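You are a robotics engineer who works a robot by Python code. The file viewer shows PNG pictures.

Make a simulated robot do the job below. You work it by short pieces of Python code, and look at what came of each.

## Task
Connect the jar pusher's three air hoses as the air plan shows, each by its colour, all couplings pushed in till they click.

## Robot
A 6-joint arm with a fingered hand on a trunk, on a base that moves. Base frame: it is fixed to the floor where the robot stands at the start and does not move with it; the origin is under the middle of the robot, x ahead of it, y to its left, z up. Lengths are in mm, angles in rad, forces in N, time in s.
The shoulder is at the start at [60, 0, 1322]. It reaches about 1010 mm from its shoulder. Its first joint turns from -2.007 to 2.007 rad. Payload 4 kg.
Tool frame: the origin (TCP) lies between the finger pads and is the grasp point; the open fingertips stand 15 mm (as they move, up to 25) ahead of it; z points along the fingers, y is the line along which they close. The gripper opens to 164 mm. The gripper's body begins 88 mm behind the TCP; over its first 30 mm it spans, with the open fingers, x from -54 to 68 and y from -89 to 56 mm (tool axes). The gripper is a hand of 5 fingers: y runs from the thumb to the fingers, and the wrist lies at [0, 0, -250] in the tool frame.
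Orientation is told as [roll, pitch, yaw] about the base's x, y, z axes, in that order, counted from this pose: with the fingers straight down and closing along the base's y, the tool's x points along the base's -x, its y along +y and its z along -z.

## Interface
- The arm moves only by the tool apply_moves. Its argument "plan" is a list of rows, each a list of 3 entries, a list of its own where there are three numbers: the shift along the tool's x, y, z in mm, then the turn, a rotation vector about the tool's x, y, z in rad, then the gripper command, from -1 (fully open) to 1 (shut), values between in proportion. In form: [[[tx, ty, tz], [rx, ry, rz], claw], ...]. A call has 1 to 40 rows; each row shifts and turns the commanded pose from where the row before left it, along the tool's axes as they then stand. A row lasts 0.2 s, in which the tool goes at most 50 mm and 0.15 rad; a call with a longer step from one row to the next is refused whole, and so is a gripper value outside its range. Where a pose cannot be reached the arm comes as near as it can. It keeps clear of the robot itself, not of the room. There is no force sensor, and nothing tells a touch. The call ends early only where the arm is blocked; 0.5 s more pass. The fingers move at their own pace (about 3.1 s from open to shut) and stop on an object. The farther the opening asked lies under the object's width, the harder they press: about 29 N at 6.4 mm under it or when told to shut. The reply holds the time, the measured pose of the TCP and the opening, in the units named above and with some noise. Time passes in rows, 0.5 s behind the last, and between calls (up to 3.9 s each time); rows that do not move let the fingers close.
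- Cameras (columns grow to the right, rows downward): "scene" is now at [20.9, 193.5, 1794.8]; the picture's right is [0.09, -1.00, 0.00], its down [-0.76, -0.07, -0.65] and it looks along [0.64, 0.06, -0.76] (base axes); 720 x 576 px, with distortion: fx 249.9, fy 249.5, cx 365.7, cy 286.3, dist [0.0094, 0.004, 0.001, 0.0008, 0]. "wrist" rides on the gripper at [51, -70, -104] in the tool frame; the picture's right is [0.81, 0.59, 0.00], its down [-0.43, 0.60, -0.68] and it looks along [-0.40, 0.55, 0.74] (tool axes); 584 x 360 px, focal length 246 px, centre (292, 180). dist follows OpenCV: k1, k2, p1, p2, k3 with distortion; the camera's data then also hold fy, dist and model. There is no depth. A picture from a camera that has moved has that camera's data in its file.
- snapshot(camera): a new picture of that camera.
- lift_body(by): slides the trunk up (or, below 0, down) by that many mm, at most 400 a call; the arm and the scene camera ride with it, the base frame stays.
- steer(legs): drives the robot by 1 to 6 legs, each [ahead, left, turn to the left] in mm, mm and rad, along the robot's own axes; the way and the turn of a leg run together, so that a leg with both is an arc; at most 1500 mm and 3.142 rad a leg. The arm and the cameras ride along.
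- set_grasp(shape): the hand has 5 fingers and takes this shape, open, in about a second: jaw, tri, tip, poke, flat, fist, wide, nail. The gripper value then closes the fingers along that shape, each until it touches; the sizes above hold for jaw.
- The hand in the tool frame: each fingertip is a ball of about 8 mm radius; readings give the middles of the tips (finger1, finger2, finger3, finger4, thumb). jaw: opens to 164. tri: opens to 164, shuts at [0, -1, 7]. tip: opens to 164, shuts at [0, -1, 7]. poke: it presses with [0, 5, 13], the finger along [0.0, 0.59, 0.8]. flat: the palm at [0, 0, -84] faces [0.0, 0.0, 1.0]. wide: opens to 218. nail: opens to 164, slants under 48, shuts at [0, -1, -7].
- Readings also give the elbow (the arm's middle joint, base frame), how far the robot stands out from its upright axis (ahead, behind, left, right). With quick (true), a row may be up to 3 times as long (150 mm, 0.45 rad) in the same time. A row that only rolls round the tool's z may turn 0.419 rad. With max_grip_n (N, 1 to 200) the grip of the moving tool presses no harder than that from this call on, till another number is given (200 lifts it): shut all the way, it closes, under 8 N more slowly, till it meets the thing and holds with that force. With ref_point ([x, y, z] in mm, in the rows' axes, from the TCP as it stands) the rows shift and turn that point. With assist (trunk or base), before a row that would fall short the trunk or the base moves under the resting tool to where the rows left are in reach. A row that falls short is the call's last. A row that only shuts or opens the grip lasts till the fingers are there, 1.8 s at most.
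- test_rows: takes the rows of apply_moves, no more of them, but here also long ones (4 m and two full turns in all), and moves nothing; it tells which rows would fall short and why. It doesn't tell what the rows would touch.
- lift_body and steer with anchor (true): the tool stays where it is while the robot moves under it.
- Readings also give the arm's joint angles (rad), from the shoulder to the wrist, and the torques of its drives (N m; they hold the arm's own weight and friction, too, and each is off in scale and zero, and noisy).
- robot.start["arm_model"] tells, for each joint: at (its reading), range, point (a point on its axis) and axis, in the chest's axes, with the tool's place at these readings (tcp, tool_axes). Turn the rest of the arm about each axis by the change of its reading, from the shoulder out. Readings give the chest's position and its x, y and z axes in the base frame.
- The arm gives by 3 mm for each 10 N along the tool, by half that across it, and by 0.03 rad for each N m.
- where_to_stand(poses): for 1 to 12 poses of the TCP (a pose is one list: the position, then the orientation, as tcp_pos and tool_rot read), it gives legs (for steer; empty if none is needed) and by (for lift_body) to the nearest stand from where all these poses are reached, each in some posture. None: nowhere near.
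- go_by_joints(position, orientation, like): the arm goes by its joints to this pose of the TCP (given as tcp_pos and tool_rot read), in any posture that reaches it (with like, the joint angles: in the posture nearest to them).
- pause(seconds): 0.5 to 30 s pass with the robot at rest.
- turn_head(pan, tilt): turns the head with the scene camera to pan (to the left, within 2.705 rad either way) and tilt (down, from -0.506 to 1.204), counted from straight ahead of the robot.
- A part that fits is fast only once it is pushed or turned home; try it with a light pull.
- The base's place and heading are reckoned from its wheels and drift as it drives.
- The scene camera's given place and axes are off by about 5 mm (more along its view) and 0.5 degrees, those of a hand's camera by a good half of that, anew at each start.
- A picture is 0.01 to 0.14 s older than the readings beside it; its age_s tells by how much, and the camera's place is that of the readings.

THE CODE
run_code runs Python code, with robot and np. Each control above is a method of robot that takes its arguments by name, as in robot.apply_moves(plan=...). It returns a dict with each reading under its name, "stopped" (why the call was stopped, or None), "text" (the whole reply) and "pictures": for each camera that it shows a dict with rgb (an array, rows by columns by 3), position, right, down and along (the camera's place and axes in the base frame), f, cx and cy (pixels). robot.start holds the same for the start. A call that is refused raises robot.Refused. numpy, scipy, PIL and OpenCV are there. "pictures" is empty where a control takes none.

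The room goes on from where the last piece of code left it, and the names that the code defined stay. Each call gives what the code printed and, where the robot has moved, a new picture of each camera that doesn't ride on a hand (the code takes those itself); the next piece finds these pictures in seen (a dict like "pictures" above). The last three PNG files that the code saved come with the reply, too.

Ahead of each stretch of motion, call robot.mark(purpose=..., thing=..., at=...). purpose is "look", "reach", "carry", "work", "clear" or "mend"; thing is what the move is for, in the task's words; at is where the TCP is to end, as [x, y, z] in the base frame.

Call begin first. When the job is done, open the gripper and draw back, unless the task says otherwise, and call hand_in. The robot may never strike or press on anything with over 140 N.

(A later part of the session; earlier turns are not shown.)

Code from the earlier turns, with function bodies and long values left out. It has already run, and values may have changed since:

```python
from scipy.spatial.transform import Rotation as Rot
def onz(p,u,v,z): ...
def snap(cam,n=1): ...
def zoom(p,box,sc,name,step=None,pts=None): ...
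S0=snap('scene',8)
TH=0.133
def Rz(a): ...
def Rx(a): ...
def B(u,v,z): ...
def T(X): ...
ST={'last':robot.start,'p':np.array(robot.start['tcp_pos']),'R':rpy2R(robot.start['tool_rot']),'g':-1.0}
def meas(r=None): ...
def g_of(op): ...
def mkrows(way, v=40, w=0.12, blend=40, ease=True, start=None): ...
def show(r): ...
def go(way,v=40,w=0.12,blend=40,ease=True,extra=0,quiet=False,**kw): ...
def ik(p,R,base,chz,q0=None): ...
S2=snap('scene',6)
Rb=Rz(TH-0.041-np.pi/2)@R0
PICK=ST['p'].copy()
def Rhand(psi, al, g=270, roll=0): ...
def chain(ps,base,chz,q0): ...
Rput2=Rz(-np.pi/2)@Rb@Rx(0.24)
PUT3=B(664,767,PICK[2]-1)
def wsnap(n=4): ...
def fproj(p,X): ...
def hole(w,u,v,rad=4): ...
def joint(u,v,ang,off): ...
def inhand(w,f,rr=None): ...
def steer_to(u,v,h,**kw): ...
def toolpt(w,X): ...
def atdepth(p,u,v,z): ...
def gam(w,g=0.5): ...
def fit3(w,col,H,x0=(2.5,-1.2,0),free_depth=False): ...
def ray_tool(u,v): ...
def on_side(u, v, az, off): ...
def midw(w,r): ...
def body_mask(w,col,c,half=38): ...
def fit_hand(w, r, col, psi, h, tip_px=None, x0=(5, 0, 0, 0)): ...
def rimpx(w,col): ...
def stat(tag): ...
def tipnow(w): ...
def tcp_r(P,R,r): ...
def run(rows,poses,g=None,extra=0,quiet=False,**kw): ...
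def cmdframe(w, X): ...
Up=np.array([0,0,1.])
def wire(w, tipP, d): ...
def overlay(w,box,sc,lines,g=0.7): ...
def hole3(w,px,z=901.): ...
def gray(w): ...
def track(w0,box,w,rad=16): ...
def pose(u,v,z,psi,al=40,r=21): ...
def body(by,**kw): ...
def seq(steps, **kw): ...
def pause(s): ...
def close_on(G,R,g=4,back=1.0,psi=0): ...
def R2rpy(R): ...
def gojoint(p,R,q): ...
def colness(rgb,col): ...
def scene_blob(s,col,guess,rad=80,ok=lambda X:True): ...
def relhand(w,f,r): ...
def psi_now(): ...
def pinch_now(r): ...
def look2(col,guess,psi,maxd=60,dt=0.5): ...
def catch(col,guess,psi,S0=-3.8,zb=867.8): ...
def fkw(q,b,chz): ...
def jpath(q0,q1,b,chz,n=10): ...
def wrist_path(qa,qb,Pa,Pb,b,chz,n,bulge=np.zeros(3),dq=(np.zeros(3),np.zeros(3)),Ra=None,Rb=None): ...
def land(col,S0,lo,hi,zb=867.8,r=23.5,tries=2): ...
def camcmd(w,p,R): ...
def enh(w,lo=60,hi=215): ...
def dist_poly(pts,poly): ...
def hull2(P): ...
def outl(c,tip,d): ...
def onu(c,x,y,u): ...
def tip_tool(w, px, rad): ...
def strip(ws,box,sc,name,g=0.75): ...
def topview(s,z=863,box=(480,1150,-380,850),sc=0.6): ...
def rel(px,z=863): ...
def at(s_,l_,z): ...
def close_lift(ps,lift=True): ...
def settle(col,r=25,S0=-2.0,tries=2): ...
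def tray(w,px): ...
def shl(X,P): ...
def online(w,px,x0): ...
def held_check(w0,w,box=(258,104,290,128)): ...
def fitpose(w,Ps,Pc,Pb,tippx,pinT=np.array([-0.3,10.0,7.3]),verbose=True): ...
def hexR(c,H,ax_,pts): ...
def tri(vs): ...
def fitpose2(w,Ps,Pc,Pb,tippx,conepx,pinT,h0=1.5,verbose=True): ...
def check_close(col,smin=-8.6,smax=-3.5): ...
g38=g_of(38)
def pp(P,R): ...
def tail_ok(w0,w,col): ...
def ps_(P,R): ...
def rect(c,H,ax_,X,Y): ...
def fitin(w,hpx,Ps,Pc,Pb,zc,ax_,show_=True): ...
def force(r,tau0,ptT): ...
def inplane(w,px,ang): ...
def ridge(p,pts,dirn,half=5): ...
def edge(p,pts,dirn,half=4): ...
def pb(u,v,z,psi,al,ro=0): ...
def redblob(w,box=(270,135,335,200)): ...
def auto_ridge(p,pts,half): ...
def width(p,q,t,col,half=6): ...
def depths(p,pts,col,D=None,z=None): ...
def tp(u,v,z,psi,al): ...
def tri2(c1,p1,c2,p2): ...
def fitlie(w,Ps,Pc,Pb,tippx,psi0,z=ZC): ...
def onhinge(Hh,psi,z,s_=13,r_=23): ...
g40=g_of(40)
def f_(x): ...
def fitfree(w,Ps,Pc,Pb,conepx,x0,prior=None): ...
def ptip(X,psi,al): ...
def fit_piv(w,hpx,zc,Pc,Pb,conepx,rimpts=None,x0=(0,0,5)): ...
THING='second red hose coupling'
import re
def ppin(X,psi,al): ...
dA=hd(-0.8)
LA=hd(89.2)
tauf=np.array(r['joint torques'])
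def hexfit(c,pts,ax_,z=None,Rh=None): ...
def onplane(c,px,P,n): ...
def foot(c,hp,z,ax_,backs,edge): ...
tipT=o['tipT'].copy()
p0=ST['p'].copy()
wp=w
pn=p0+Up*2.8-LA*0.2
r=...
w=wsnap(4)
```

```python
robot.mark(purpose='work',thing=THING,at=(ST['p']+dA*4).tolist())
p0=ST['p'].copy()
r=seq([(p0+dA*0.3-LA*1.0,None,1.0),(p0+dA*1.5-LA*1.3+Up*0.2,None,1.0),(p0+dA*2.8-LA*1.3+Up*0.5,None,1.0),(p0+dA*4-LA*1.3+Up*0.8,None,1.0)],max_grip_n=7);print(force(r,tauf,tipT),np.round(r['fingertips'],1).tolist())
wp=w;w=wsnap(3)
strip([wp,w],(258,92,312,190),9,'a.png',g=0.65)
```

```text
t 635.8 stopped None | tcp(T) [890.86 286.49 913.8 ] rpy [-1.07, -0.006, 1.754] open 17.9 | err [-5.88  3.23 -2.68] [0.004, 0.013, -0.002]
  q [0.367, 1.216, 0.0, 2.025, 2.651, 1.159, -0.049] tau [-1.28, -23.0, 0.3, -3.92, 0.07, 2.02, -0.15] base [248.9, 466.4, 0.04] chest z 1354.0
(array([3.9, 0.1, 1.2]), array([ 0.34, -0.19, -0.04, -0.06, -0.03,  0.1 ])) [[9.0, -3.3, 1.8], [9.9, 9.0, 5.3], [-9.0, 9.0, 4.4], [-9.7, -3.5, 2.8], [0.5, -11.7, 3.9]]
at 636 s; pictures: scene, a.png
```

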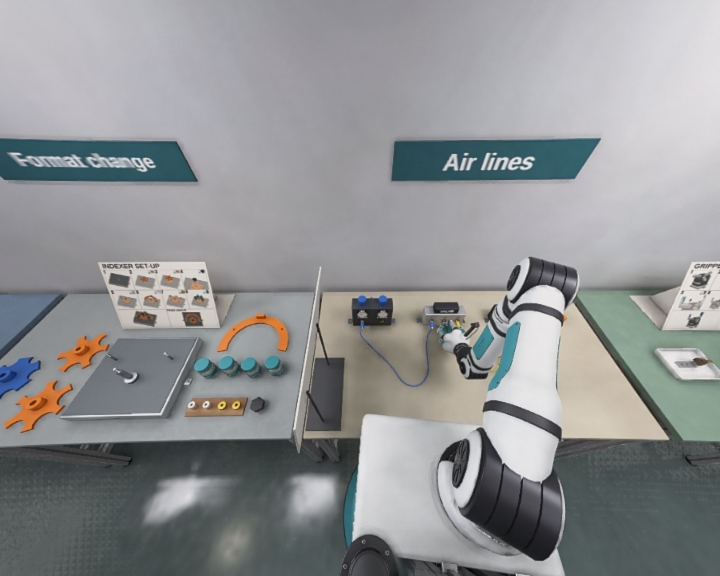

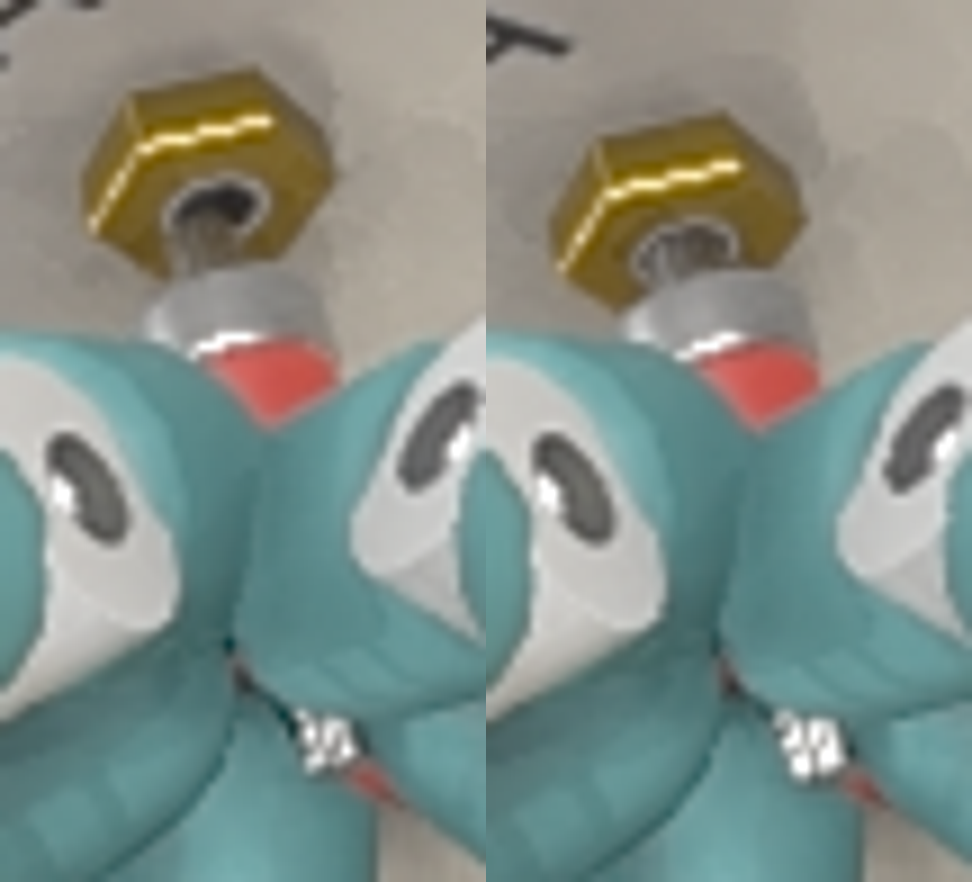

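```python
robot.mark(purpose='work',thing=THING,at=(ST['p']+dA*14+Up*5).tolist())
WS=[w]
for i in range(3):
    p0=ST['p'].copy()
    r=seq([(p0+dA*1.7+Up*0.7,None,1.0),(p0+dA*3.4+Up*1.4,None,1.0)],max_grip_n=7,quiet=True);F=force(r,tauf,tipT)[0];print(F,T(meas(r)[0]),np.round(r['fingertips'],1).tolist())
    WS.append(wsnap(1))
    if F[0]>19: break
strip(WS,(262,98,314,190),8,'a.png',g=0.65)
```

```text
[8.  0.3 0.5] [893.99 285.77 913.3 ] [[9.0, -3.3, 1.8], [9.9, 9.0, 5.3], [-9.5, 9.1, 5.6], [-9.7, -3.5, 2.8], [0.5, -11.7, 3.9]]
[12.8  0.6 -0.7] [894.25 286.95 915.4 ] [[9.0, -3.5, 3.1], [9.9, 9.0, 5.3], [-10.0, 9.7, 4.8], [-9.9, -3.6, 3.4], [0.4, -13.3, 5.4]]
[12.2  0.8 -0.5] [897.39 285.52 916.7 ] [[9.0, -3.5, 3.1], [9.3, 10.1, 5.6], [-10.0, 9.7, 4.8], [-9.9, -3.6, 3.4], [0.4, -13.3, 5.4]]
at 639 s; pictures: scene, a.png
```

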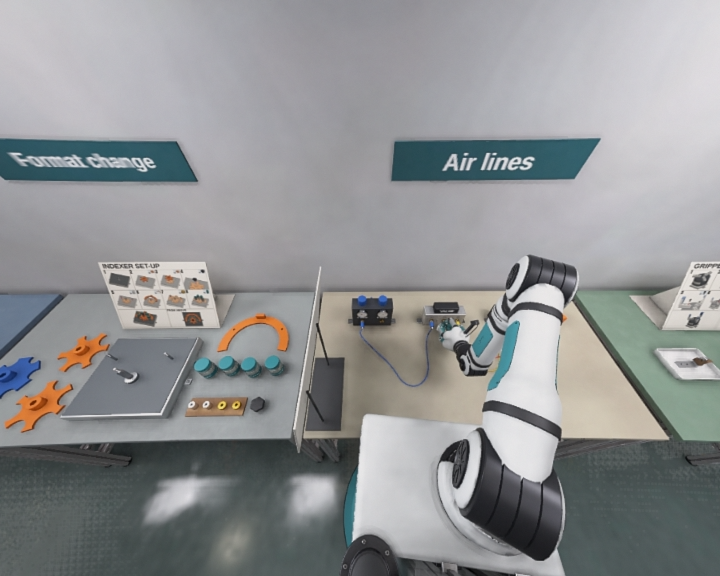

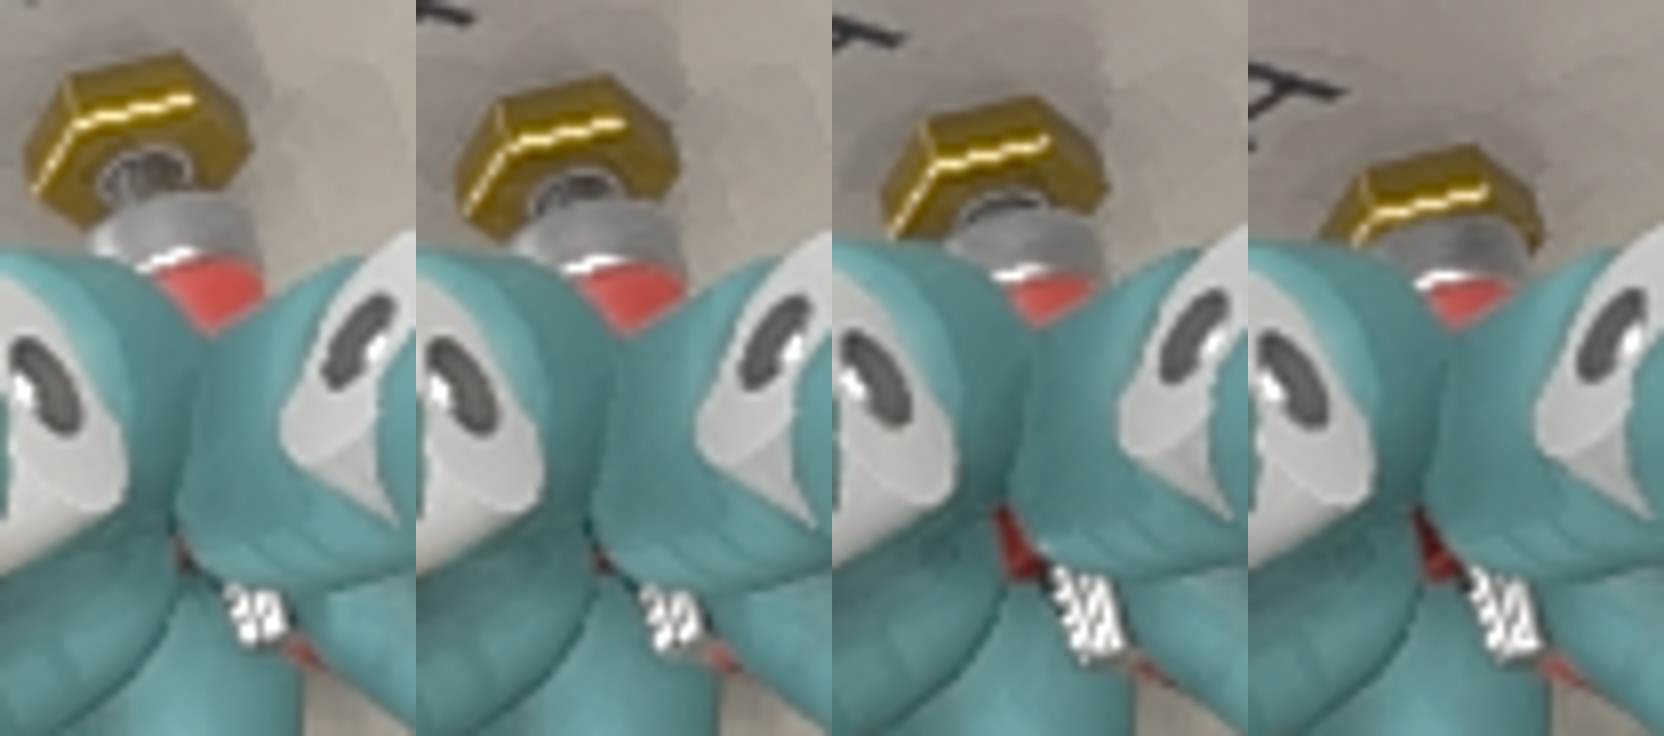

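```python
robot.mark(purpose='work',thing=THING,at=(ST['p']+dA*6+Up*2).tolist())
WS=[WS[-1]]
for i in range(2):
    p0=ST['p'].copy()
    r=seq([(p0+dA*1.6+Up*0.5,None,1.0),(p0+dA*3.2+Up*1.0,None,1.0)],max_grip_n=7,quiet=True);F=force(r,tauf,tipT)[0];print(F,T(meas(r)[0]),np.round(r['fingertips'],1).tolist())
    WS.append(wsnap(2))
    if F[0]>20: break
strip(WS,(262,98,314,190),8,'a.png',g=0.65)
```

```text
[17.   1.1  0. ] [900.73 286.38 916.7 ] [[9.0, -3.5, 3.1], [9.3, 10.1, 5.6], [-10.0, 9.7, 4.8], [-9.9, -2.9, 4.3], [0.4, -13.3, 5.4]]
[20.6  1.4  1.1] [899.87 286.   918.9 ] [[9.3, -2.1, 3.0], [9.6, 12.6, 6.2], [-10.3, 11.3, 4.8], [-9.9, -2.9, 4.3], [0.4, -13.3, 5.4]]
at 641 s; pictures: scene, a.png
```

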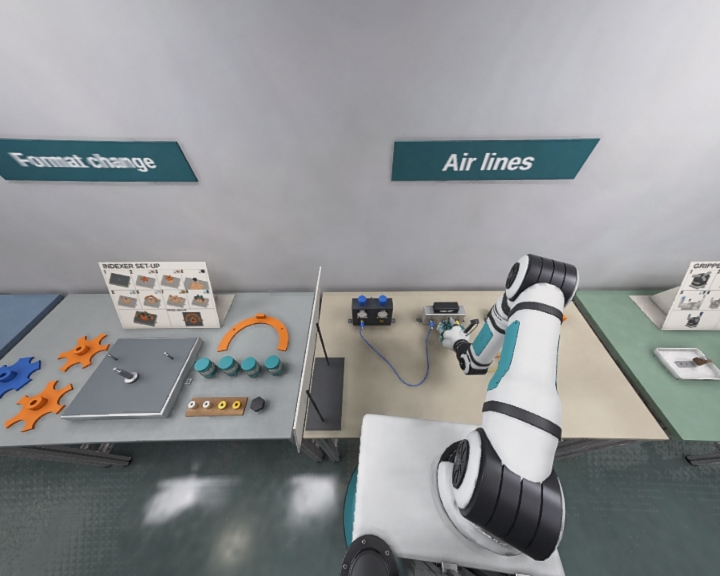

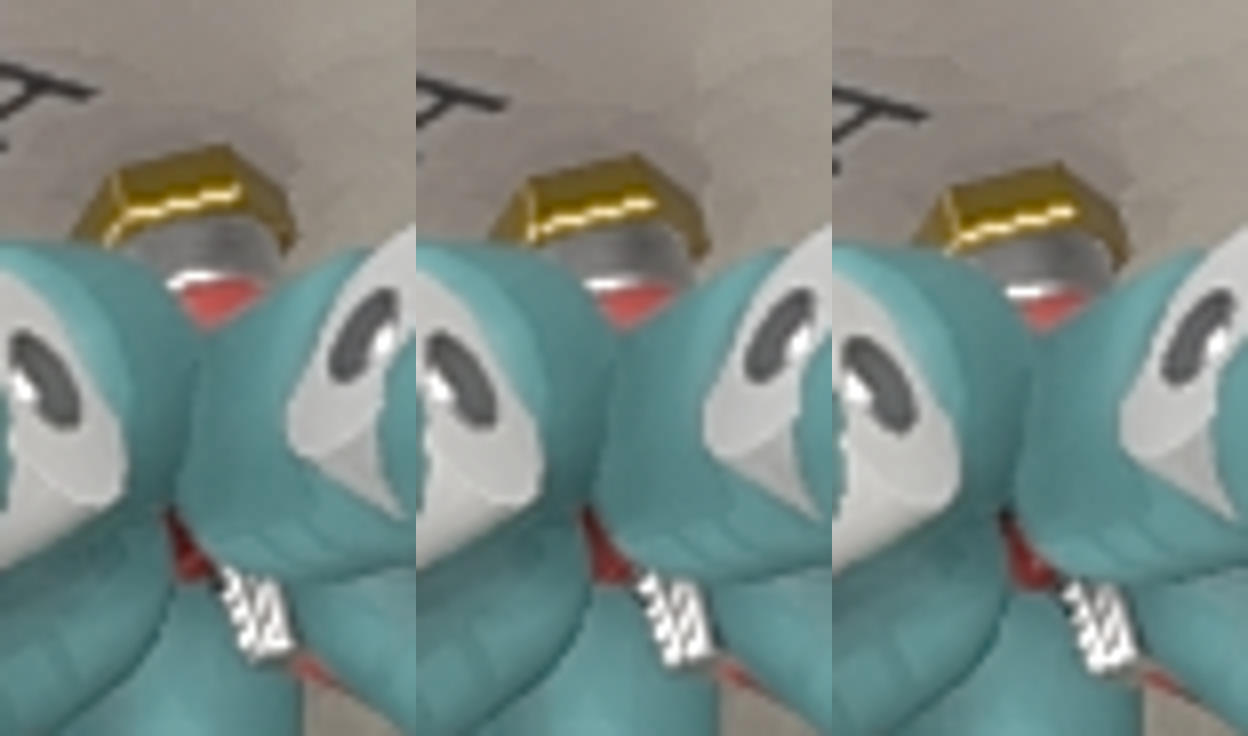

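```python
p0=ST['p'].copy();pe=p0-dA*20-Up*7
robot.mark(purpose='work',thing=THING,at=pe.tolist())
r=go([(pe,None,1.0)],v=4,max_grip_n=7);print(force(r,tauf,tipT)[0],np.round(r['fingertips'],1).tolist())
w=wsnap(2);strip([WS[-1],w],(258,92,318,195),9,'a.png',g=0.65)
```

```text
t 643.6 stopped None | tcp(T) [893.41 285.95 912.7 ] rpy [-1.079, -0.003, 1.756] open 14.0 | err [ 0.07  2.64 -2.98] [0.002, 0.004, -0.0]
  q [0.367, 1.222, 0.0, 2.025, 2.651, 1.171, -0.051] tau [0.48, -19.43, 0.3, -0.08, -0.23, 0.56, -0.1] base [249.1, 466.5, 0.04] chest z 1353.8
[-3.4  0.5 -0.5] [[10.0, -4.1, 4.2], [10.2, 8.7, 6.6], [-9.1, 11.3, 5.8], [-10.4, -4.7, 4.8], [-0.7, -14.3, 6.2]]
at 644 s; pictures: scene, a.png
```

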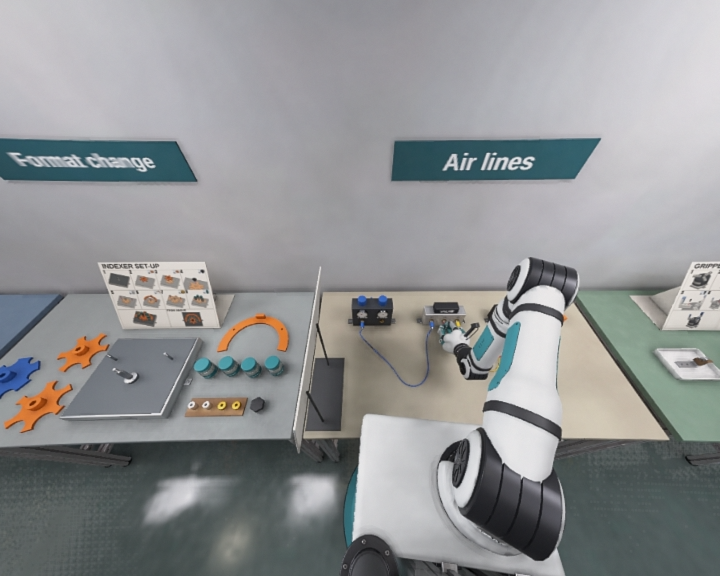

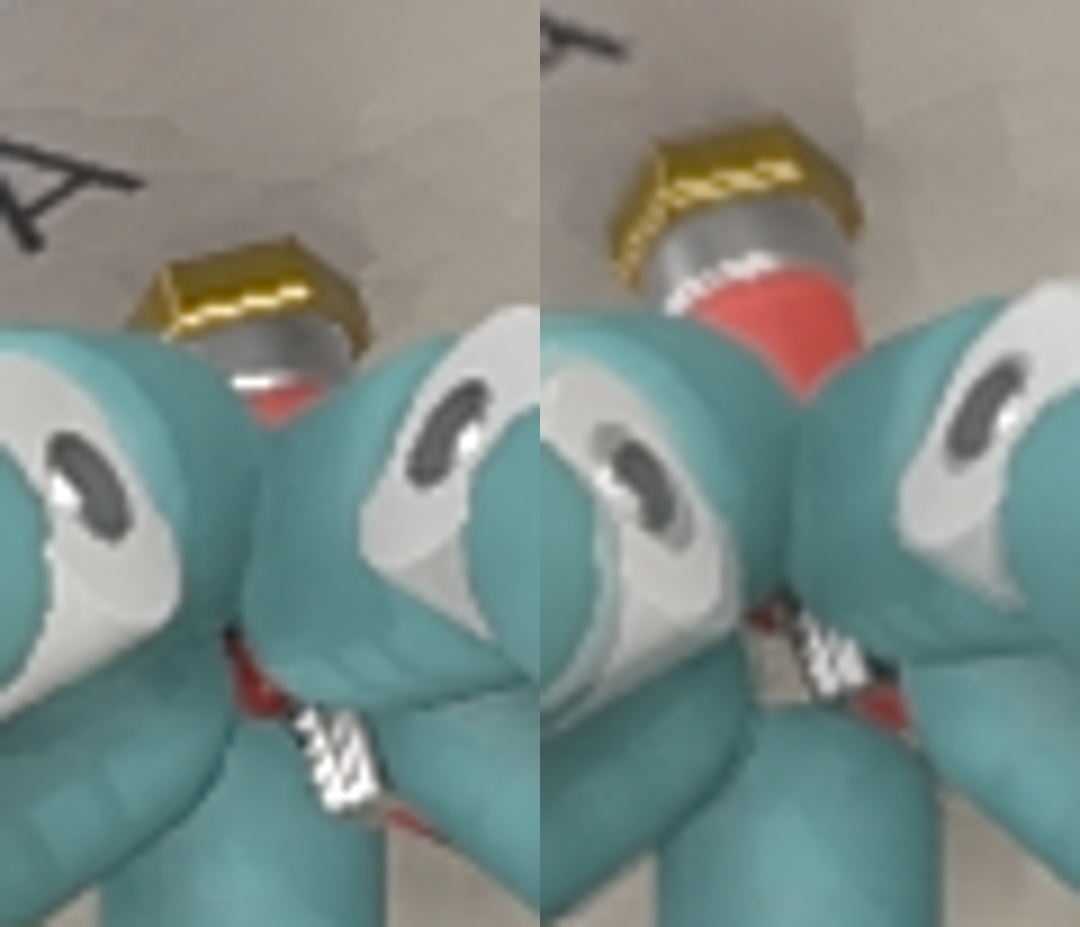

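```python
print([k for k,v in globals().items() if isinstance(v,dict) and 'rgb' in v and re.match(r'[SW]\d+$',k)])
zoom(S0,(250,100,520,330),5,'a.png');zoom(S2,(250,150,560,480),4,'b.png')
s=snap('scene',6);zoom(s,(260,250,440,470),6,'c.png')
```

```text
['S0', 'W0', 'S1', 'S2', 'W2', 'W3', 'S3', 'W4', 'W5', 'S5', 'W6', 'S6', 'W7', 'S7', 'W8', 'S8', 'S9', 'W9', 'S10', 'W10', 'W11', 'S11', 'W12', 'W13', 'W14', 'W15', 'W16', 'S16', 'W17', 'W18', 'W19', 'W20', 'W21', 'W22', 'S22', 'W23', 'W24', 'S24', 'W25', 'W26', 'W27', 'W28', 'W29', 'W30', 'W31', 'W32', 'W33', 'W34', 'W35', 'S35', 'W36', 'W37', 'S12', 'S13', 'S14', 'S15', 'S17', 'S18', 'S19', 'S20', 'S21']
at 644 s; pictures: a.png, b.png, c.png
```

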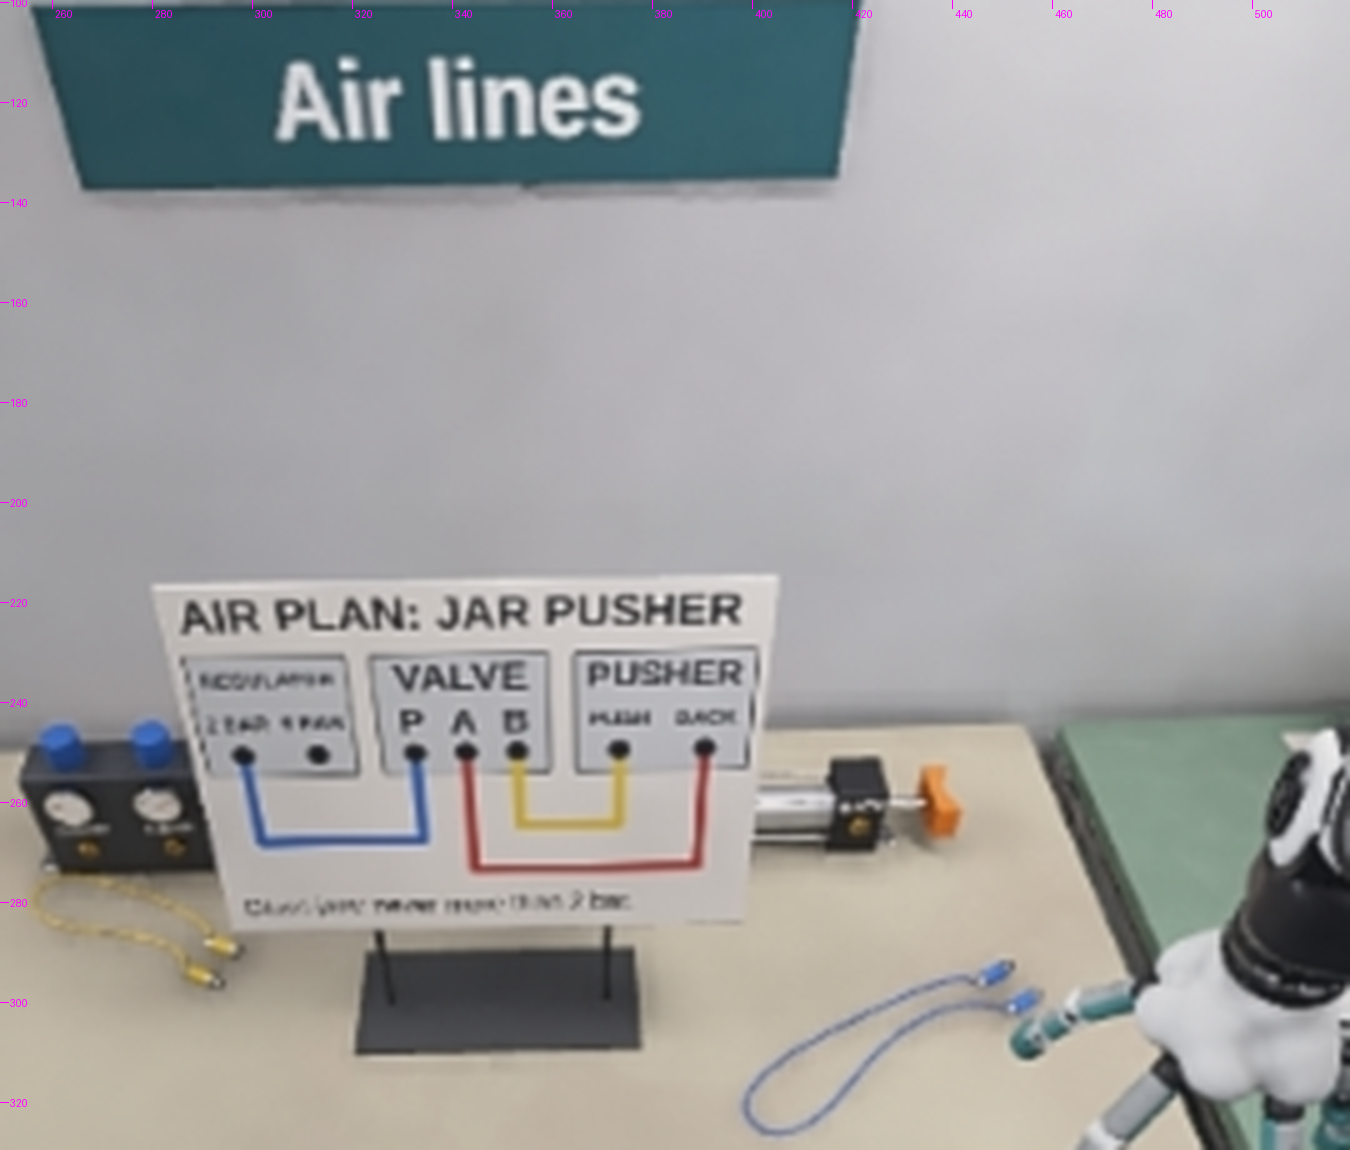

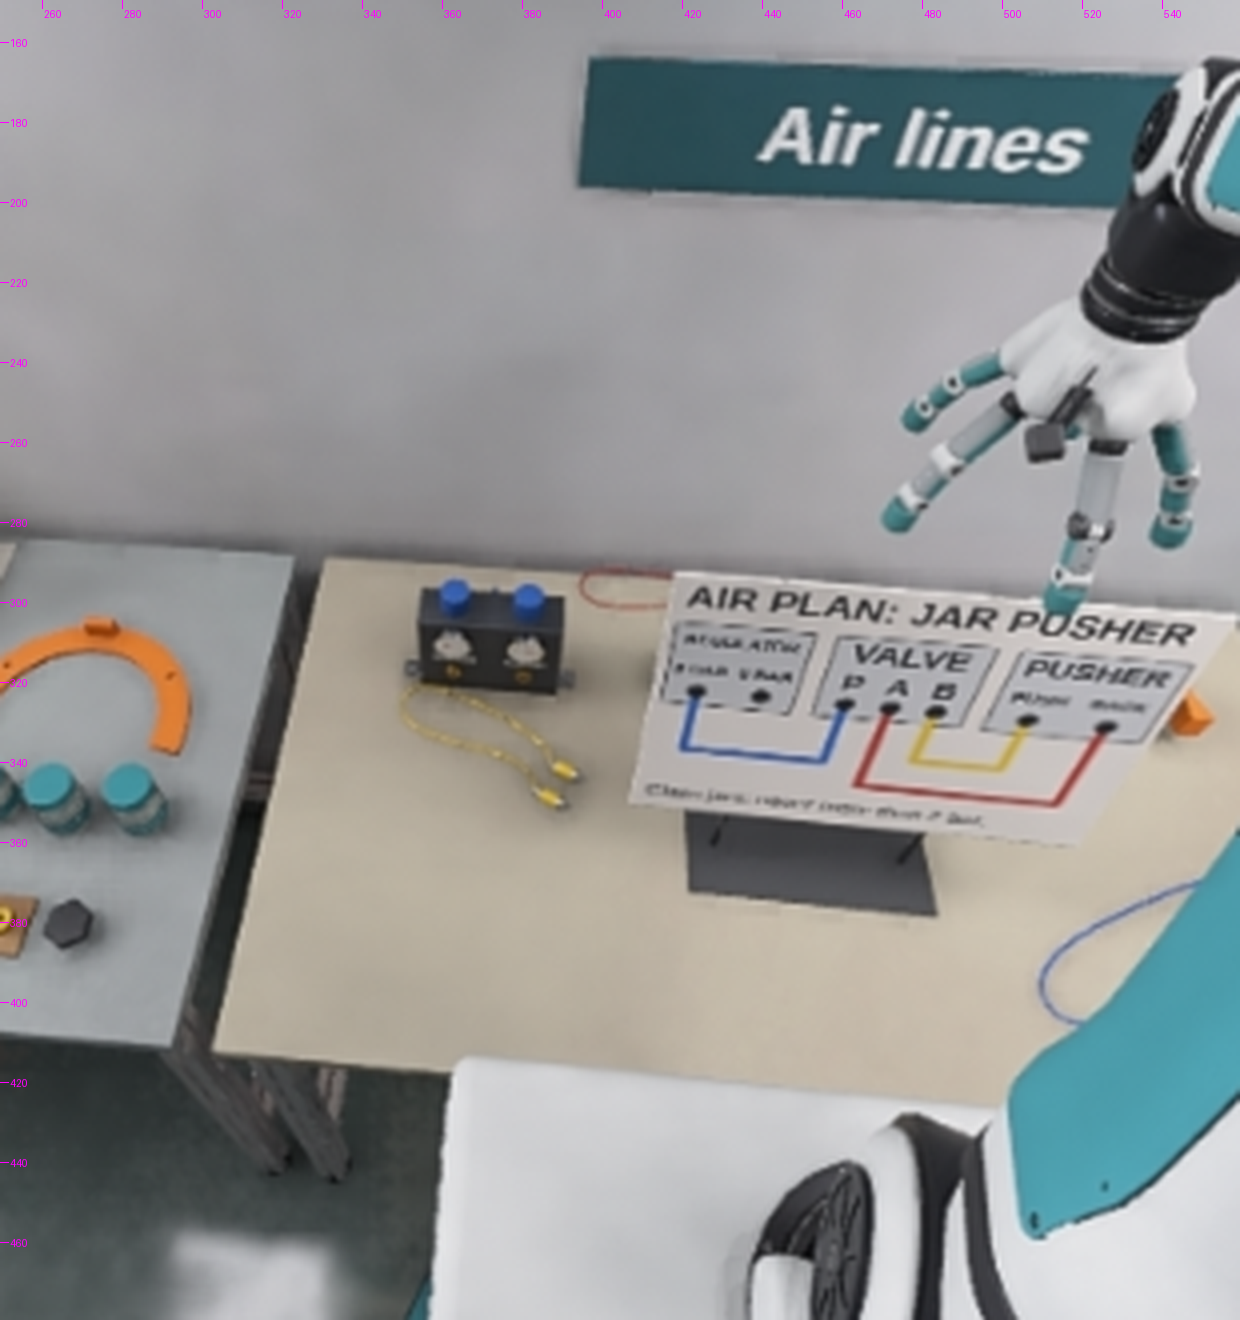

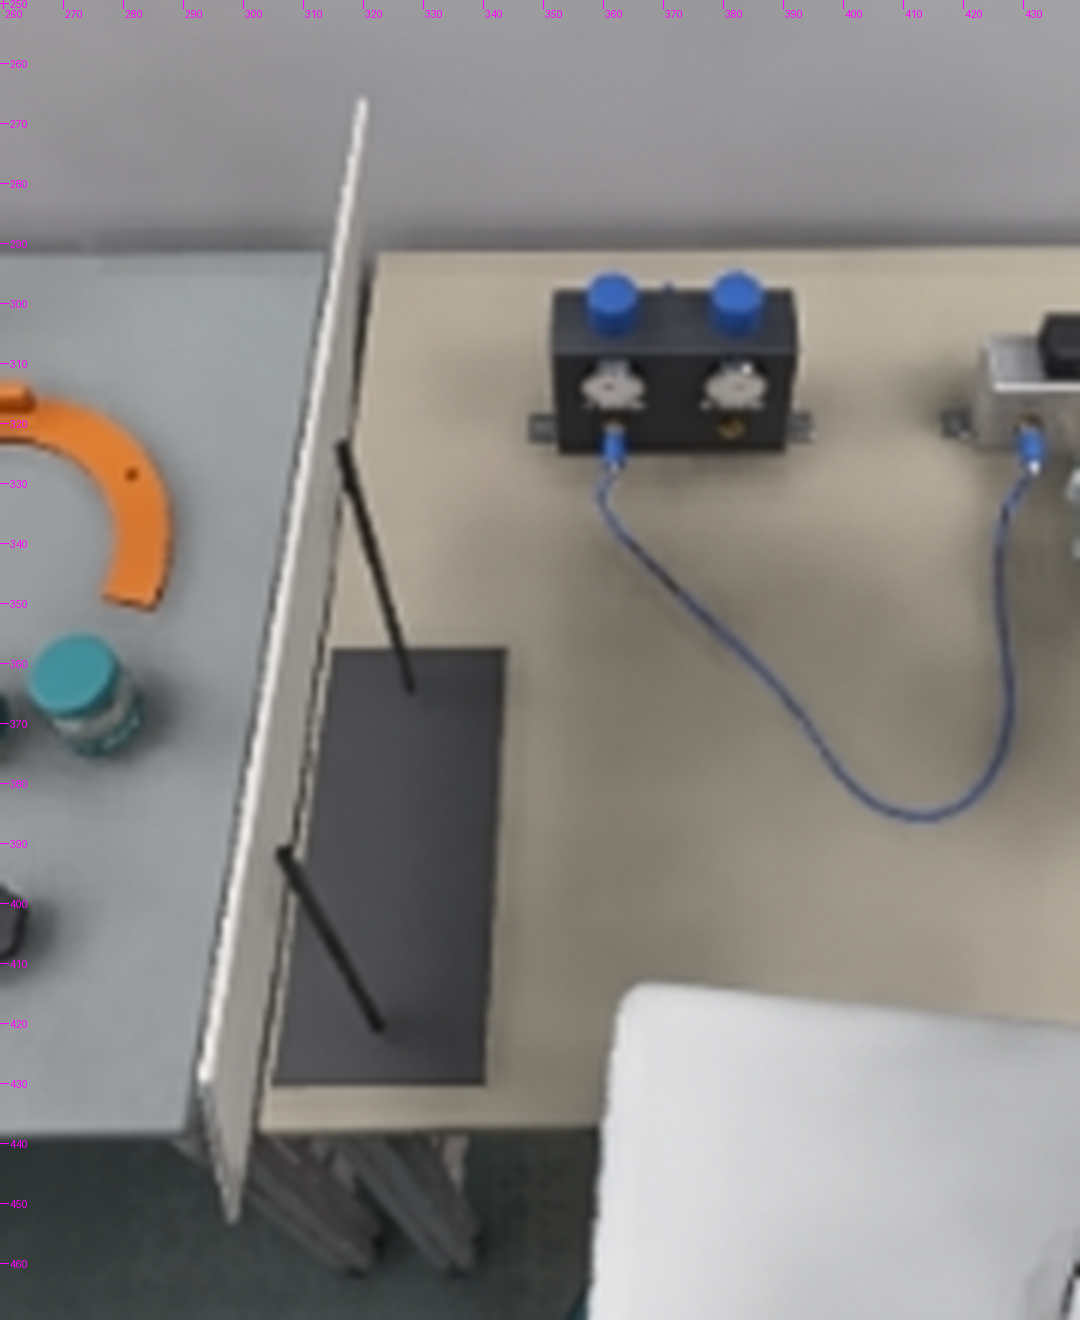

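```python
Sp=s
top=[onz(s,*px,1304) for px in [(319.8,266),(293.5,429.3)]];foot=[onz(s,*px,864) for px in [(314.8,357.5),(344,357.3),(340.2,430.2),(304.5,430)]]
print([T(x).round() for x in top],[T(x).round() for x in foot])
print('orig',[T(onz(S2,*a,864)).round() for a in [(421.6,372),(483.8,378.5)]],[T(onz(S2,*a,1304)).round() for a in [(418.3,292.8),(559,303.5)]])
print('reg ref',[T(onz(S2,*a,902)).round() for a in [(362.8,317.3),(380.3,318.7)]],[T(onz(s,*a,902)).round() for a in [(361.5,321),(381.5,320.7)]])
print('corner ref',T(onz(S2,303.3,412.3,859.5)).round(),T(onz(s,302.3,438,859.5)).round())
print(T(PICK),T(PUT3),robot.start['joint angles'])
q0=ST['last']['joint angles']
Rg=Rz(-np.pi/2+0.02)@Rb
for bs in [(308.7,429.4,-0.093),(250,380,0)]:
    bb=[*B(bs[0],bs[1],0)[:2],TH+bs[2]]
    for cz in (1460,):
        for q in ([0.5,0.5,0,1.3,0,1.2,0],[0.5,0.5,0,1.3,2.8,-1.2,0],[0.5,0.5,0,1.3,2.8,-1.2,2.5]):
            print(bs,[ (lambda o:(o[0].round(2).tolist(),o[1],o[2]))(ik(P,Rr,bb,cz,q)) for P,Rr in [(B(664,760,1296),Rg),(B(664,775,1320),Rput2),(B(640,235,1296),Rb@Rx(0.24)),(B(750,235,1296),Rb)]])
```

```text
[array([ 868.,  756., 1304.]), array([ 444.,  755., 1304.])] [array([783., 828., 864.]), array([783., 709., 864.]), array([523., 708., 864.]), array([524., 829., 864.])]
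orig [array([706., 363., 864.]), array([701., 103., 864.])] [array([ 783.,  442., 1304.]), array([ 777.,   17., 1304.])]
reg ref [array([938., 637., 902.]), array([937., 552., 902.])] [array([932., 639., 902.]), array([933., 552., 902.])]
corner ref [509. 832. 860.] [502. 834. 860.]
[ 771.  235. 1296.] [ 664.  767. 1295.] [0.291, 0.131, 0.0, 2.218, 0.0, 0.792, -1.862]
(308.7, 429.4, -0.093) [([-0.94, 0.25, 0.0, 2.07, 0.0, 0.82, 2.44], 0.0, 0.5), ([-0.87, 0.14, 0.0, 2.16, 0.26, 0.68, 2.2], 0.0, 0.4), ([0.43, 0.11, 0.0, 2.28, -0.13, 0.97, -0.39], 0.0, 0.29), ([0.36, 0.2, 0.0, 2.14, -0.0, 0.8, -0.42], 0.0, 0.43)]
(308.7, 429.4, -0.093) [([-0.94, 0.25, 0.0, 2.07, 3.14, -0.82, -0.7], 0.0, -0.28), ([-0.88, 0.14, 0.0, 2.16, 3.4, -0.68, -0.94], 0.0, -0.54), ([0.43, 0.11, 0.0, 2.28, 3.01, -0.97, 2.75], 0.0, -0.15), ([0.36, 0.2, 0.0, 2.14, 3.14, -0.8, 2.73], 0.0, -0.28)]
(308.7, 429.4, -0.093) [([-0.94, 0.25, 0.0, 2.07, 3.14, -0.82, 5.58], 0.0, -2.58), ([-0.88, 0.14, 0.0, 2.16, 3.4, -0.68, 5.34], 0.0, -2.34), ([0.43, 0.11, 0.0, 2.28, 3.01, -0.97, 2.75], 0.0, -0.15), ([0.36, 0.2, 0.0, 2.14, 3.14, -0.8, 2.73], 0.0, -0.28)]
(250, 380, 0) [([-0.82, 0.42, 0.0, 1.82, 0.0, 0.9, 2.41], 0.0, 0.51), ([-0.76, 0.32, 0.0, 1.93, 0.25, 0.74, 2.2], 0.0, 0.63), ([0.36, 0.19, 0.0, 2.17, -0.09, 1.01, -0.26], 0.0, 0.39), ([0.32, 0.29, 0.0, 2.02, -0.0, 0.84, -0.27], 0.0, 0.55)]
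(250, 380, 0) [([-0.82, 0.42, 0.0, 1.82, 3.14, -0.9, -0.73], 0.0, -0.28), ([-0.76, 0.32, 0.0, 1.93, 3.39, -0.74, -0.94], 0.0, -0.53), ([0.36, 0.19, 0.0, 2.17, 3.05, -1.01, 2.88], 0.0, -0.19), ([0.32, 0.29, 0.0, 2.02, 3.14, -0.84, 2.87], 0.0, -0.28)]
(250, 380, 0) [([-0.82, 0.42, 0.0, 1.82, 3.14, -0.9, 5.55], 0.0, -2.55), ([-0.76, 0.32, 0.0, 1.93, 3.39, -0.74, 5.35], 0.0, -2.34), ([0.36, 0.19, 0.0, 2.17, 3.05, -1.01, 2.88], 0.0, -0.19), ([0.32, 0.29, 0.0, 2.02, 3.14, -0.84, 2.87], 0.0, -0.28)]
at 644 s; pictures: none, as the robot has not moved
```

```python
def Rs(psi,tilt=0): return Rhand(psi,0)@Rx(tilt)
print(Rot.from_matrix(Rb.T@Rs(177.65)).magnitude(),Rot.from_matrix(Rput2.T@Rs(87.65,0.24)).magnitude())
bb=ST['last']['robot x, y, heading']
pth=[(ST['p'],ST['R']),(ST['p']+Up*45,ST['R']),(B(820,360,1120),Rhand(35,48)),(B(730,560,1330),Rhand(70,22)),(B(658,748,1365),Rs(90)),(B(658,755,1296),Rs(90)),(B(665,770,1350),Rs(90,.24)),(B(700,740,1355),Rs(110,.24)),(B(730,620,1355),Rs(140,.24)),(B(700,450,1350),Rs(168,.24)),(B(630,240,1300),Rs(178,.24)),(B(745,240,1296),Rs(178,.2)),(B(745,240,1380),Rs(178,0))]
for cz in (1354,1460):
    print(cz)
    for x in chain(pth,bb,cz,q0): print(x)
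```

```text
1.5237421866976326e-05 1.5237421867488418e-05
1354
([0.37, 1.09, 0.0, 2.12, 2.65, 1.14, -0.04], 'minlim', 0.21, 'jump', 0.01, 'err', 0, 'elbow', [663.0, 276.0, 1484.0], 'wrist', [673.0, 272.0, 1078.0])
([0.42, 0.43, 0.0, 2.4, 1.71, 0.74, 0.43], 'minlim', 0.17, 'jump', 0.12, 'err', 0, 'elbow', [525.0, 334.0, 1659.0], 'wrist', [668.0, 253.0, 1287.0])
([-0.24, -0.24, 0.0, 2.27, 0.41, 0.96, 1.85], 'minlim', 0.08, 'jump', 0.17, 'err', 0, 'elbow', [322.0, 417.0, 1706.0], 'wrist', [698.0, 472.0, 1562.0])
([-0.93, 0.0, 0.0, 1.89, 0.0, 1.25, 2.41], 'minlim', 0.08, 'jump', 0.07, 'err', 0, 'elbow', [394.0, 453.0, 1707.0], 'wrist', [658.0, 748.0, 1615.0])
([-0.94, 0.08, 0.0, 1.99, 0.0, 1.08, 2.42], 'minlim', 0.18, 'jump', 0.02, 'err', 0, 'elbow', [411.0, 473.0, 1703.0], 'wrist', [658.0, 755.0, 1546.0])
([-0.86, -0.04, 0.0, 2.0, 0.2, 1.03, 2.25], 'minlim', 0.27, 'jump', 0.02, 'err', 0, 'elbow', [385.0, 440.0, 1708.0], 'wrist', [665.0, 710.0, 1593.0])
([-0.73, 0.03, 0.0, 1.91, 0.25, 1.15, 1.76], 'minlim', 0.27, 'jump', 0.05, 'err', 0, 'elbow', [405.0, 452.0, 1706.0], 'wrist', [720.0, 684.0, 1598.0])
([-0.46, 0.02, 0.0, 1.92, 0.22, 1.33, 1.0], 'minlim', 0.09, 'jump', 0.07, 'err', 0, 'elbow', [411.0, 440.0, 1706.0], 'wrist', [775.0, 582.0, 1598.0])
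([-0.13, -0.1, 0.0, 2.06, 0.06, 1.42, 0.23], 'minlim', 0.0, 'jump', 0.07, 'err', 0, 'elbow', [369.0, 423.0, 1709.0], 'wrist', [758.0, 438.0, 1593.0])
([0.43, -0.11, 0.0, 2.2, -0.12, 1.27, -0.44], 'minlim', 0.01, 'jump', 0.06, 'err', 0, 'elbow', [368.0, 422.0, 1709.0], 'wrist', [689.0, 238.0, 1543.0])
([0.32, 0.15, 0.0, 1.91, -0.08, 1.27, -0.34], 'minlim', 0.15, 'jump', 0.03, 'err', 0, 'elbow', [451.0, 387.0, 1697.0], 'wrist', [795.0, 238.0, 1541.0])
([0.36, -0.05, 0.0, 1.91, -0.0, 1.28, -0.42], 'minlim', 0.13, 'jump', 0.02, 'err', 0, 'elbow', [386.0, 414.0, 1709.0], 'wrist', [745.0, 240.0, 1630.0])
1460
([0.37, 1.39, 0.0, 1.88, 2.66, 1.19, -0.07], 'minlim', 0.2, 'jump', 0.29, 'err', 0, 'elbow', [684.0, 266.0, 1484.0], 'wrist', [673.0, 272.0, 1078.0])
([0.42, 0.77, 0.0, 2.29, 1.95, 0.8, 0.1], 'minlim', 0.25, 'jump', 0.09, 'err', 0, 'elbow', [605.0, 289.0, 1687.0], 'wrist', [668.0, 253.0, 1287.0])
([-0.24, -0.06, 0.0, 2.4, 0.55, 0.69, 1.66], 'minlim', 0.08, 'jump', 0.21, 'err', 0, 'elbow', [384.0, 426.0, 1815.0], 'wrist', [698.0, 472.0, 1562.0])
([-0.93, 0.11, 0.0, 2.05, 0.0, 0.98, 2.41], 'minlim', 0.17, 'jump', 0.1, 'err', 0, 'elbow', [419.0, 481.0, 1807.0], 'wrist', [658.0, 748.0, 1615.0])
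([-0.94, 0.24, 0.0, 2.09, 0.0, 0.82, 2.42], 'minlim', 0.44, 'jump', 0.02, 'err', 0, 'elbow', [446.0, 513.0, 1794.0], 'wrist', [658.0, 755.0, 1546.0])
([-0.86, 0.09, 0.0, 2.14, 0.25, 0.76, 2.17], 'minlim', 0.4, 'jump', 0.03, 'err', 0, 'elbow', [417.0, 472.0, 1808.0], 'wrist', [665.0, 710.0, 1593.0])
([-0.73, 0.14, 0.0, 2.06, 0.3, 0.9, 1.68], 'minlim', 0.41, 'jump', 0.05, 'err', 0, 'elbow', [439.0, 476.0, 1804.0], 'wrist', [720.0, 684.0, 1598.0])
([-0.46, 0.14, 0.0, 2.06, 0.24, 1.07, 0.94], 'minlim', 0.34, 'jump', 0.07, 'err', 0, 'elbow', [449.0, 455.0, 1804.0], 'wrist', [775.0, 582.0, 1598.0])
([-0.13, 0.03, 0.0, 2.21, 0.06, 1.14, 0.21], 'minlim', 0.27, 'jump', 0.07, 'err', 0, 'elbow', [416.0, 425.0, 1812.0], 'wrist', [758.0, 438.0, 1593.0])
([0.43, 0.08, 0.0, 2.31, -0.14, 0.98, -0.4], 'minlim', 0.25, 'jump', 0.06, 'err', 0, 'elbow', [424.0, 391.0, 1809.0], 'wrist', [689.0, 238.0, 1543.0])
([0.32, 0.3, 0.0, 2.01, -0.09, 1.02, -0.32], 'minlim', 0.28, 'jump', 0.03, 'err', 0, 'elbow', [497.0, 367.0, 1786.0], 'wrist', [795.0, 238.0, 1541.0])
([0.36, 0.05, 0.0, 2.08, -0.0, 1.01, -0.42], 'minlim', 0.36, 'jump', 0.02, 'err', 0, 'elbow', [418.0, 399.0, 1811.0], 'wrist', [745.0, 240.0, 1630.0])
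at 644 s; pictures: none, as the robot has not moved
```

```python
p0=ST['p'].copy()
robot.mark(purpose='clear',thing=THING,at=(p0+Up*135).tolist())
r=seq([(p0+dA*1+Up*1,None,g_of(24)),(p0+dA*2+Up*4,None,g38),(p0+dA*2+Up*8,None,g38),(p0+dA*2+Up*16,None,g38),(p0+Up*28,None,g38),(p0-dA*3+Up*36,None,g38)],max_grip_n=7);print(force(r,tauf,tipT)[0])
w=wsnap(2);zoom(gam(w,0.8),(150,20,500,360),3,'a.png');WfA=w
```

```text
t 645.6 stopped None | tcp(T) [888.36 285.92 948.1 ] rpy [-1.073, -0.002, 1.754] open 39.1 | err [-1.98  2.56 -3.58] [0.0, 0.009, -0.002]
  q [0.374, 1.115, 0.0, 2.11, 2.642, 1.148, -0.04] tau [0.11, -19.96, 0.38, -2.58, -0.08, 1.17, -0.03] base [249.0, 466.5, 0.04] chest z 1352.7
[ 1.7  0.1 -1.2]
at 646 s; pictures: scene, a.png
```

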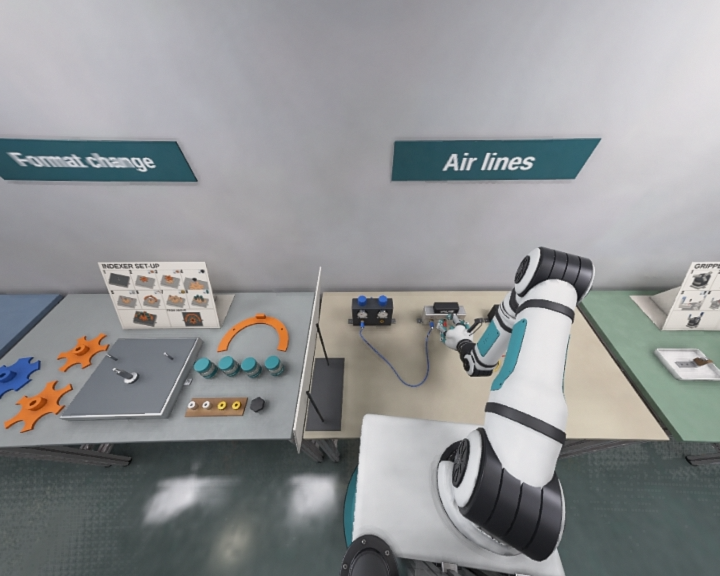

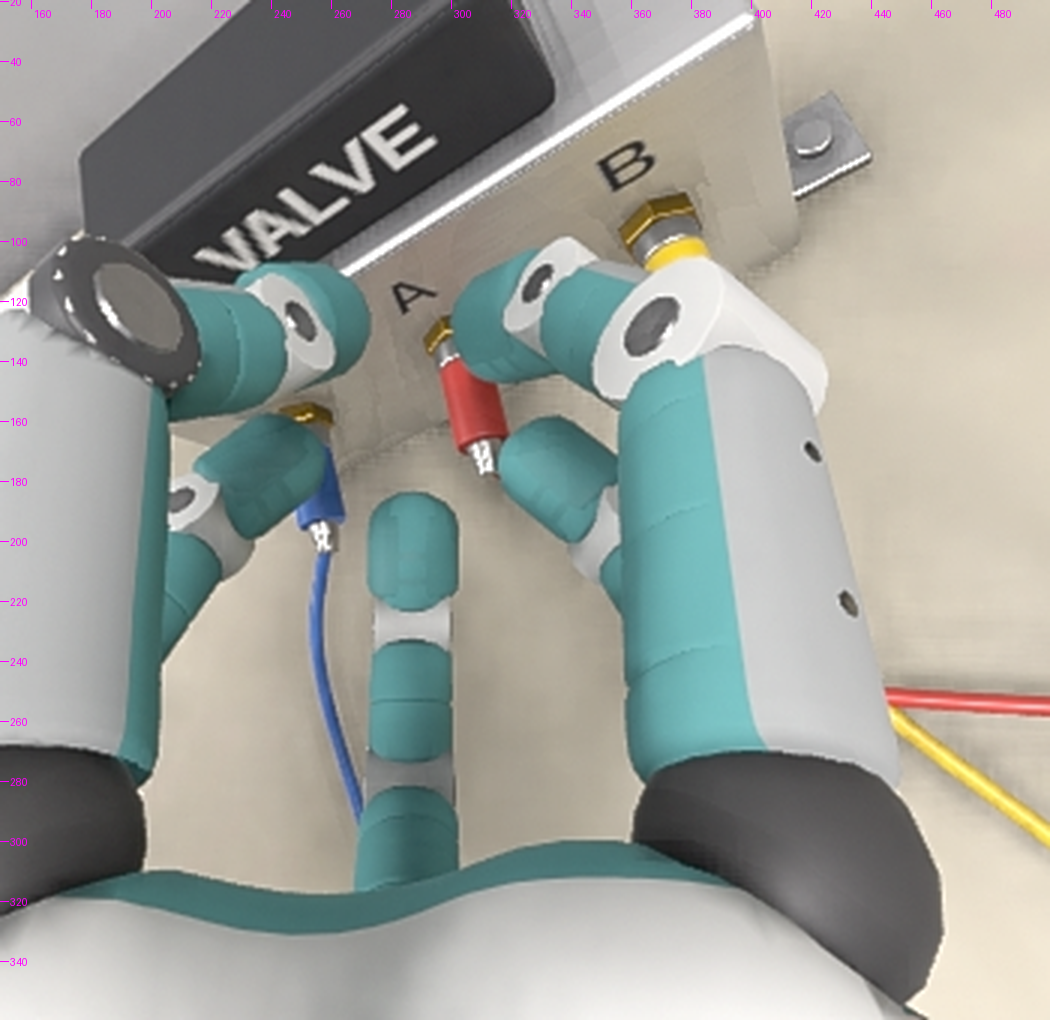

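```python
Xb=onplane(Sp,(298,453),B(444,0,0),B(1,0,0));lean=np.arctan2(T(Xb)[1]-755,1304-Xb[2]);print(T(Xb),lean)
robot.mark(purpose='clear',thing=THING,at=(ST['p']+Up*105).tolist())
z0=meas(r)[0][2];r=robot.lift_body(by=105);ST['last']=r;ST['p']=ST['p']+Up*(meas(r)[0][2]-z0);show(r)
STAND='air plan stand (back to its place)'
Rg=Rs(90,0.17);G=B(656,755.5,1304)+Rg[:,2]*16
way=[(B(835,370,1160),Rhand(35,46),g40),(B(770,550,1335),Rhand(68,24),g_of(50)),(G-Rg[:,2]*55,Rg,g_of(60))]
bb=r['robot x, y, heading']
for x in chain([(ST['p'],ST['R'])]+[a[:2] for a in way],bb,r['chest position'][2],r['joint angles']): print(x)
rows,poses=mkrows(way,v=42,w=0.13,blend=70)
print([ (T(p).round().tolist()) for p,_,_ in poses[-9:]]);print(robot.test_rows(plan=rows)['text'][:200])
```

```text
[444.   809.46 998.04] 0.17616718296486222
t 647.5 stopped None | tcp(T) [ 888.88  285.25 1051.4 ] rpy [-1.073, -0.004, 1.754] open 39.1 | err [-1.46  1.89 -3.58] [0.002, 0.01, -0.002]
  q [0.374, 1.124, 0.0, 2.103, 2.641, 1.15, -0.042] tau [-0.67, -20.89, 0.58, -1.89, 0.03, 1.28, -0.06] base [249.0, 466.4, 0.04] chest z 1460.1
([0.36, 0.63, 0.0, 2.31, 1.89, 0.72, 0.26], 'minlim', 0.25, 'jump', 0.09, 'err', 0, 'elbow', [582.0, 318.0, 1723.0], 'wrist', [688.0, 267.0, 1334.0])
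([-0.18, 0.02, 0.0, 2.31, 0.59, 0.7, 1.61], 'minlim', 0.16, 'jump', 0.16, 'err', 0, 'elbow', [412.0, 427.0, 1812.0], 'wrist', [732.0, 456.0, 1563.0])
([-0.87, 0.07, 0.0, 2.17, 0.17, 0.79, 2.23], 'minlim', 0.24, 'jump', 0.07, 'err', 0, 'elbow', [413.0, 468.0, 1810.0], 'wrist', [656.0, 707.0, 1589.0])
[[784.0, 512.0, 1297.0], [771.0, 542.0, 1318.0], [756.0, 573.0, 1331.0], [737.0, 607.0, 1337.0], [717.0, 642.0, 1338.0], [697.0, 677.0, 1340.0], [677.0, 712.0, 1341.0], [663.0, 737.0, 1342.0], [656.0, 749.0, 1342.0]]
every row is in reach
fingertips at the last pose, as now bent (base frame): [[574.0, 843.0, 1337.0], [569.0, 812.0, 1332.0], [537.0, 808.0, 1332.0], [523.0, 836.0, 1336.0], [546.0, 858.0, 1340.0]]
at 647 s; pictures: scene
```

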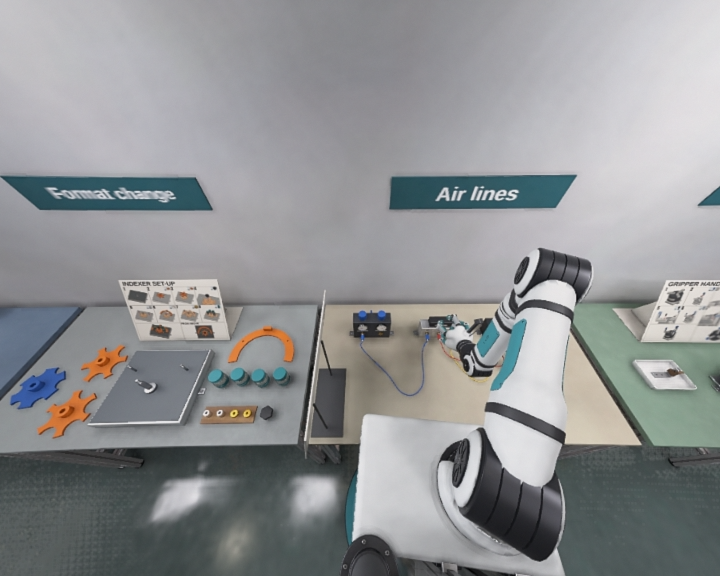

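```python
robot.mark(purpose='reach',thing=STAND,at=way[-1][0].tolist())
r=go(way,v=42,w=0.13,blend=70,extra=1,max_grip_n=200)
w=wsnap(3);s=snap('scene',6);Sh=s;Wb=w
edge=[B(u,755.5,1304) for u in (560,610,656,700,760)]
zoom(gam(w,0.9),(0,0,584,360),2.2,'a.png',pts=fproj(w,np.array(edge)));zoom(s,(340,295,600,420),6,'b.png',step=10)
```

```text
t 652.3 stopped None | tcp(T) [ 655.52  751.31 1342.  ] rpy [-0.17, -0.008, -3.005] open 59.8 | err [-0.48  2.41 -0.44] [-0.001, 0.008, 0.004]
  q [-0.857, 0.068, 0.0, 2.173, 0.183, 0.798, 2.21] tau [0.04, -12.74, 0.56, -9.19, 0.32, -0.19, -0.1] base [249.0, 466.4, 0.04] chest z 1459.8
at 652 s; pictures: scene, a.png, b.png
```

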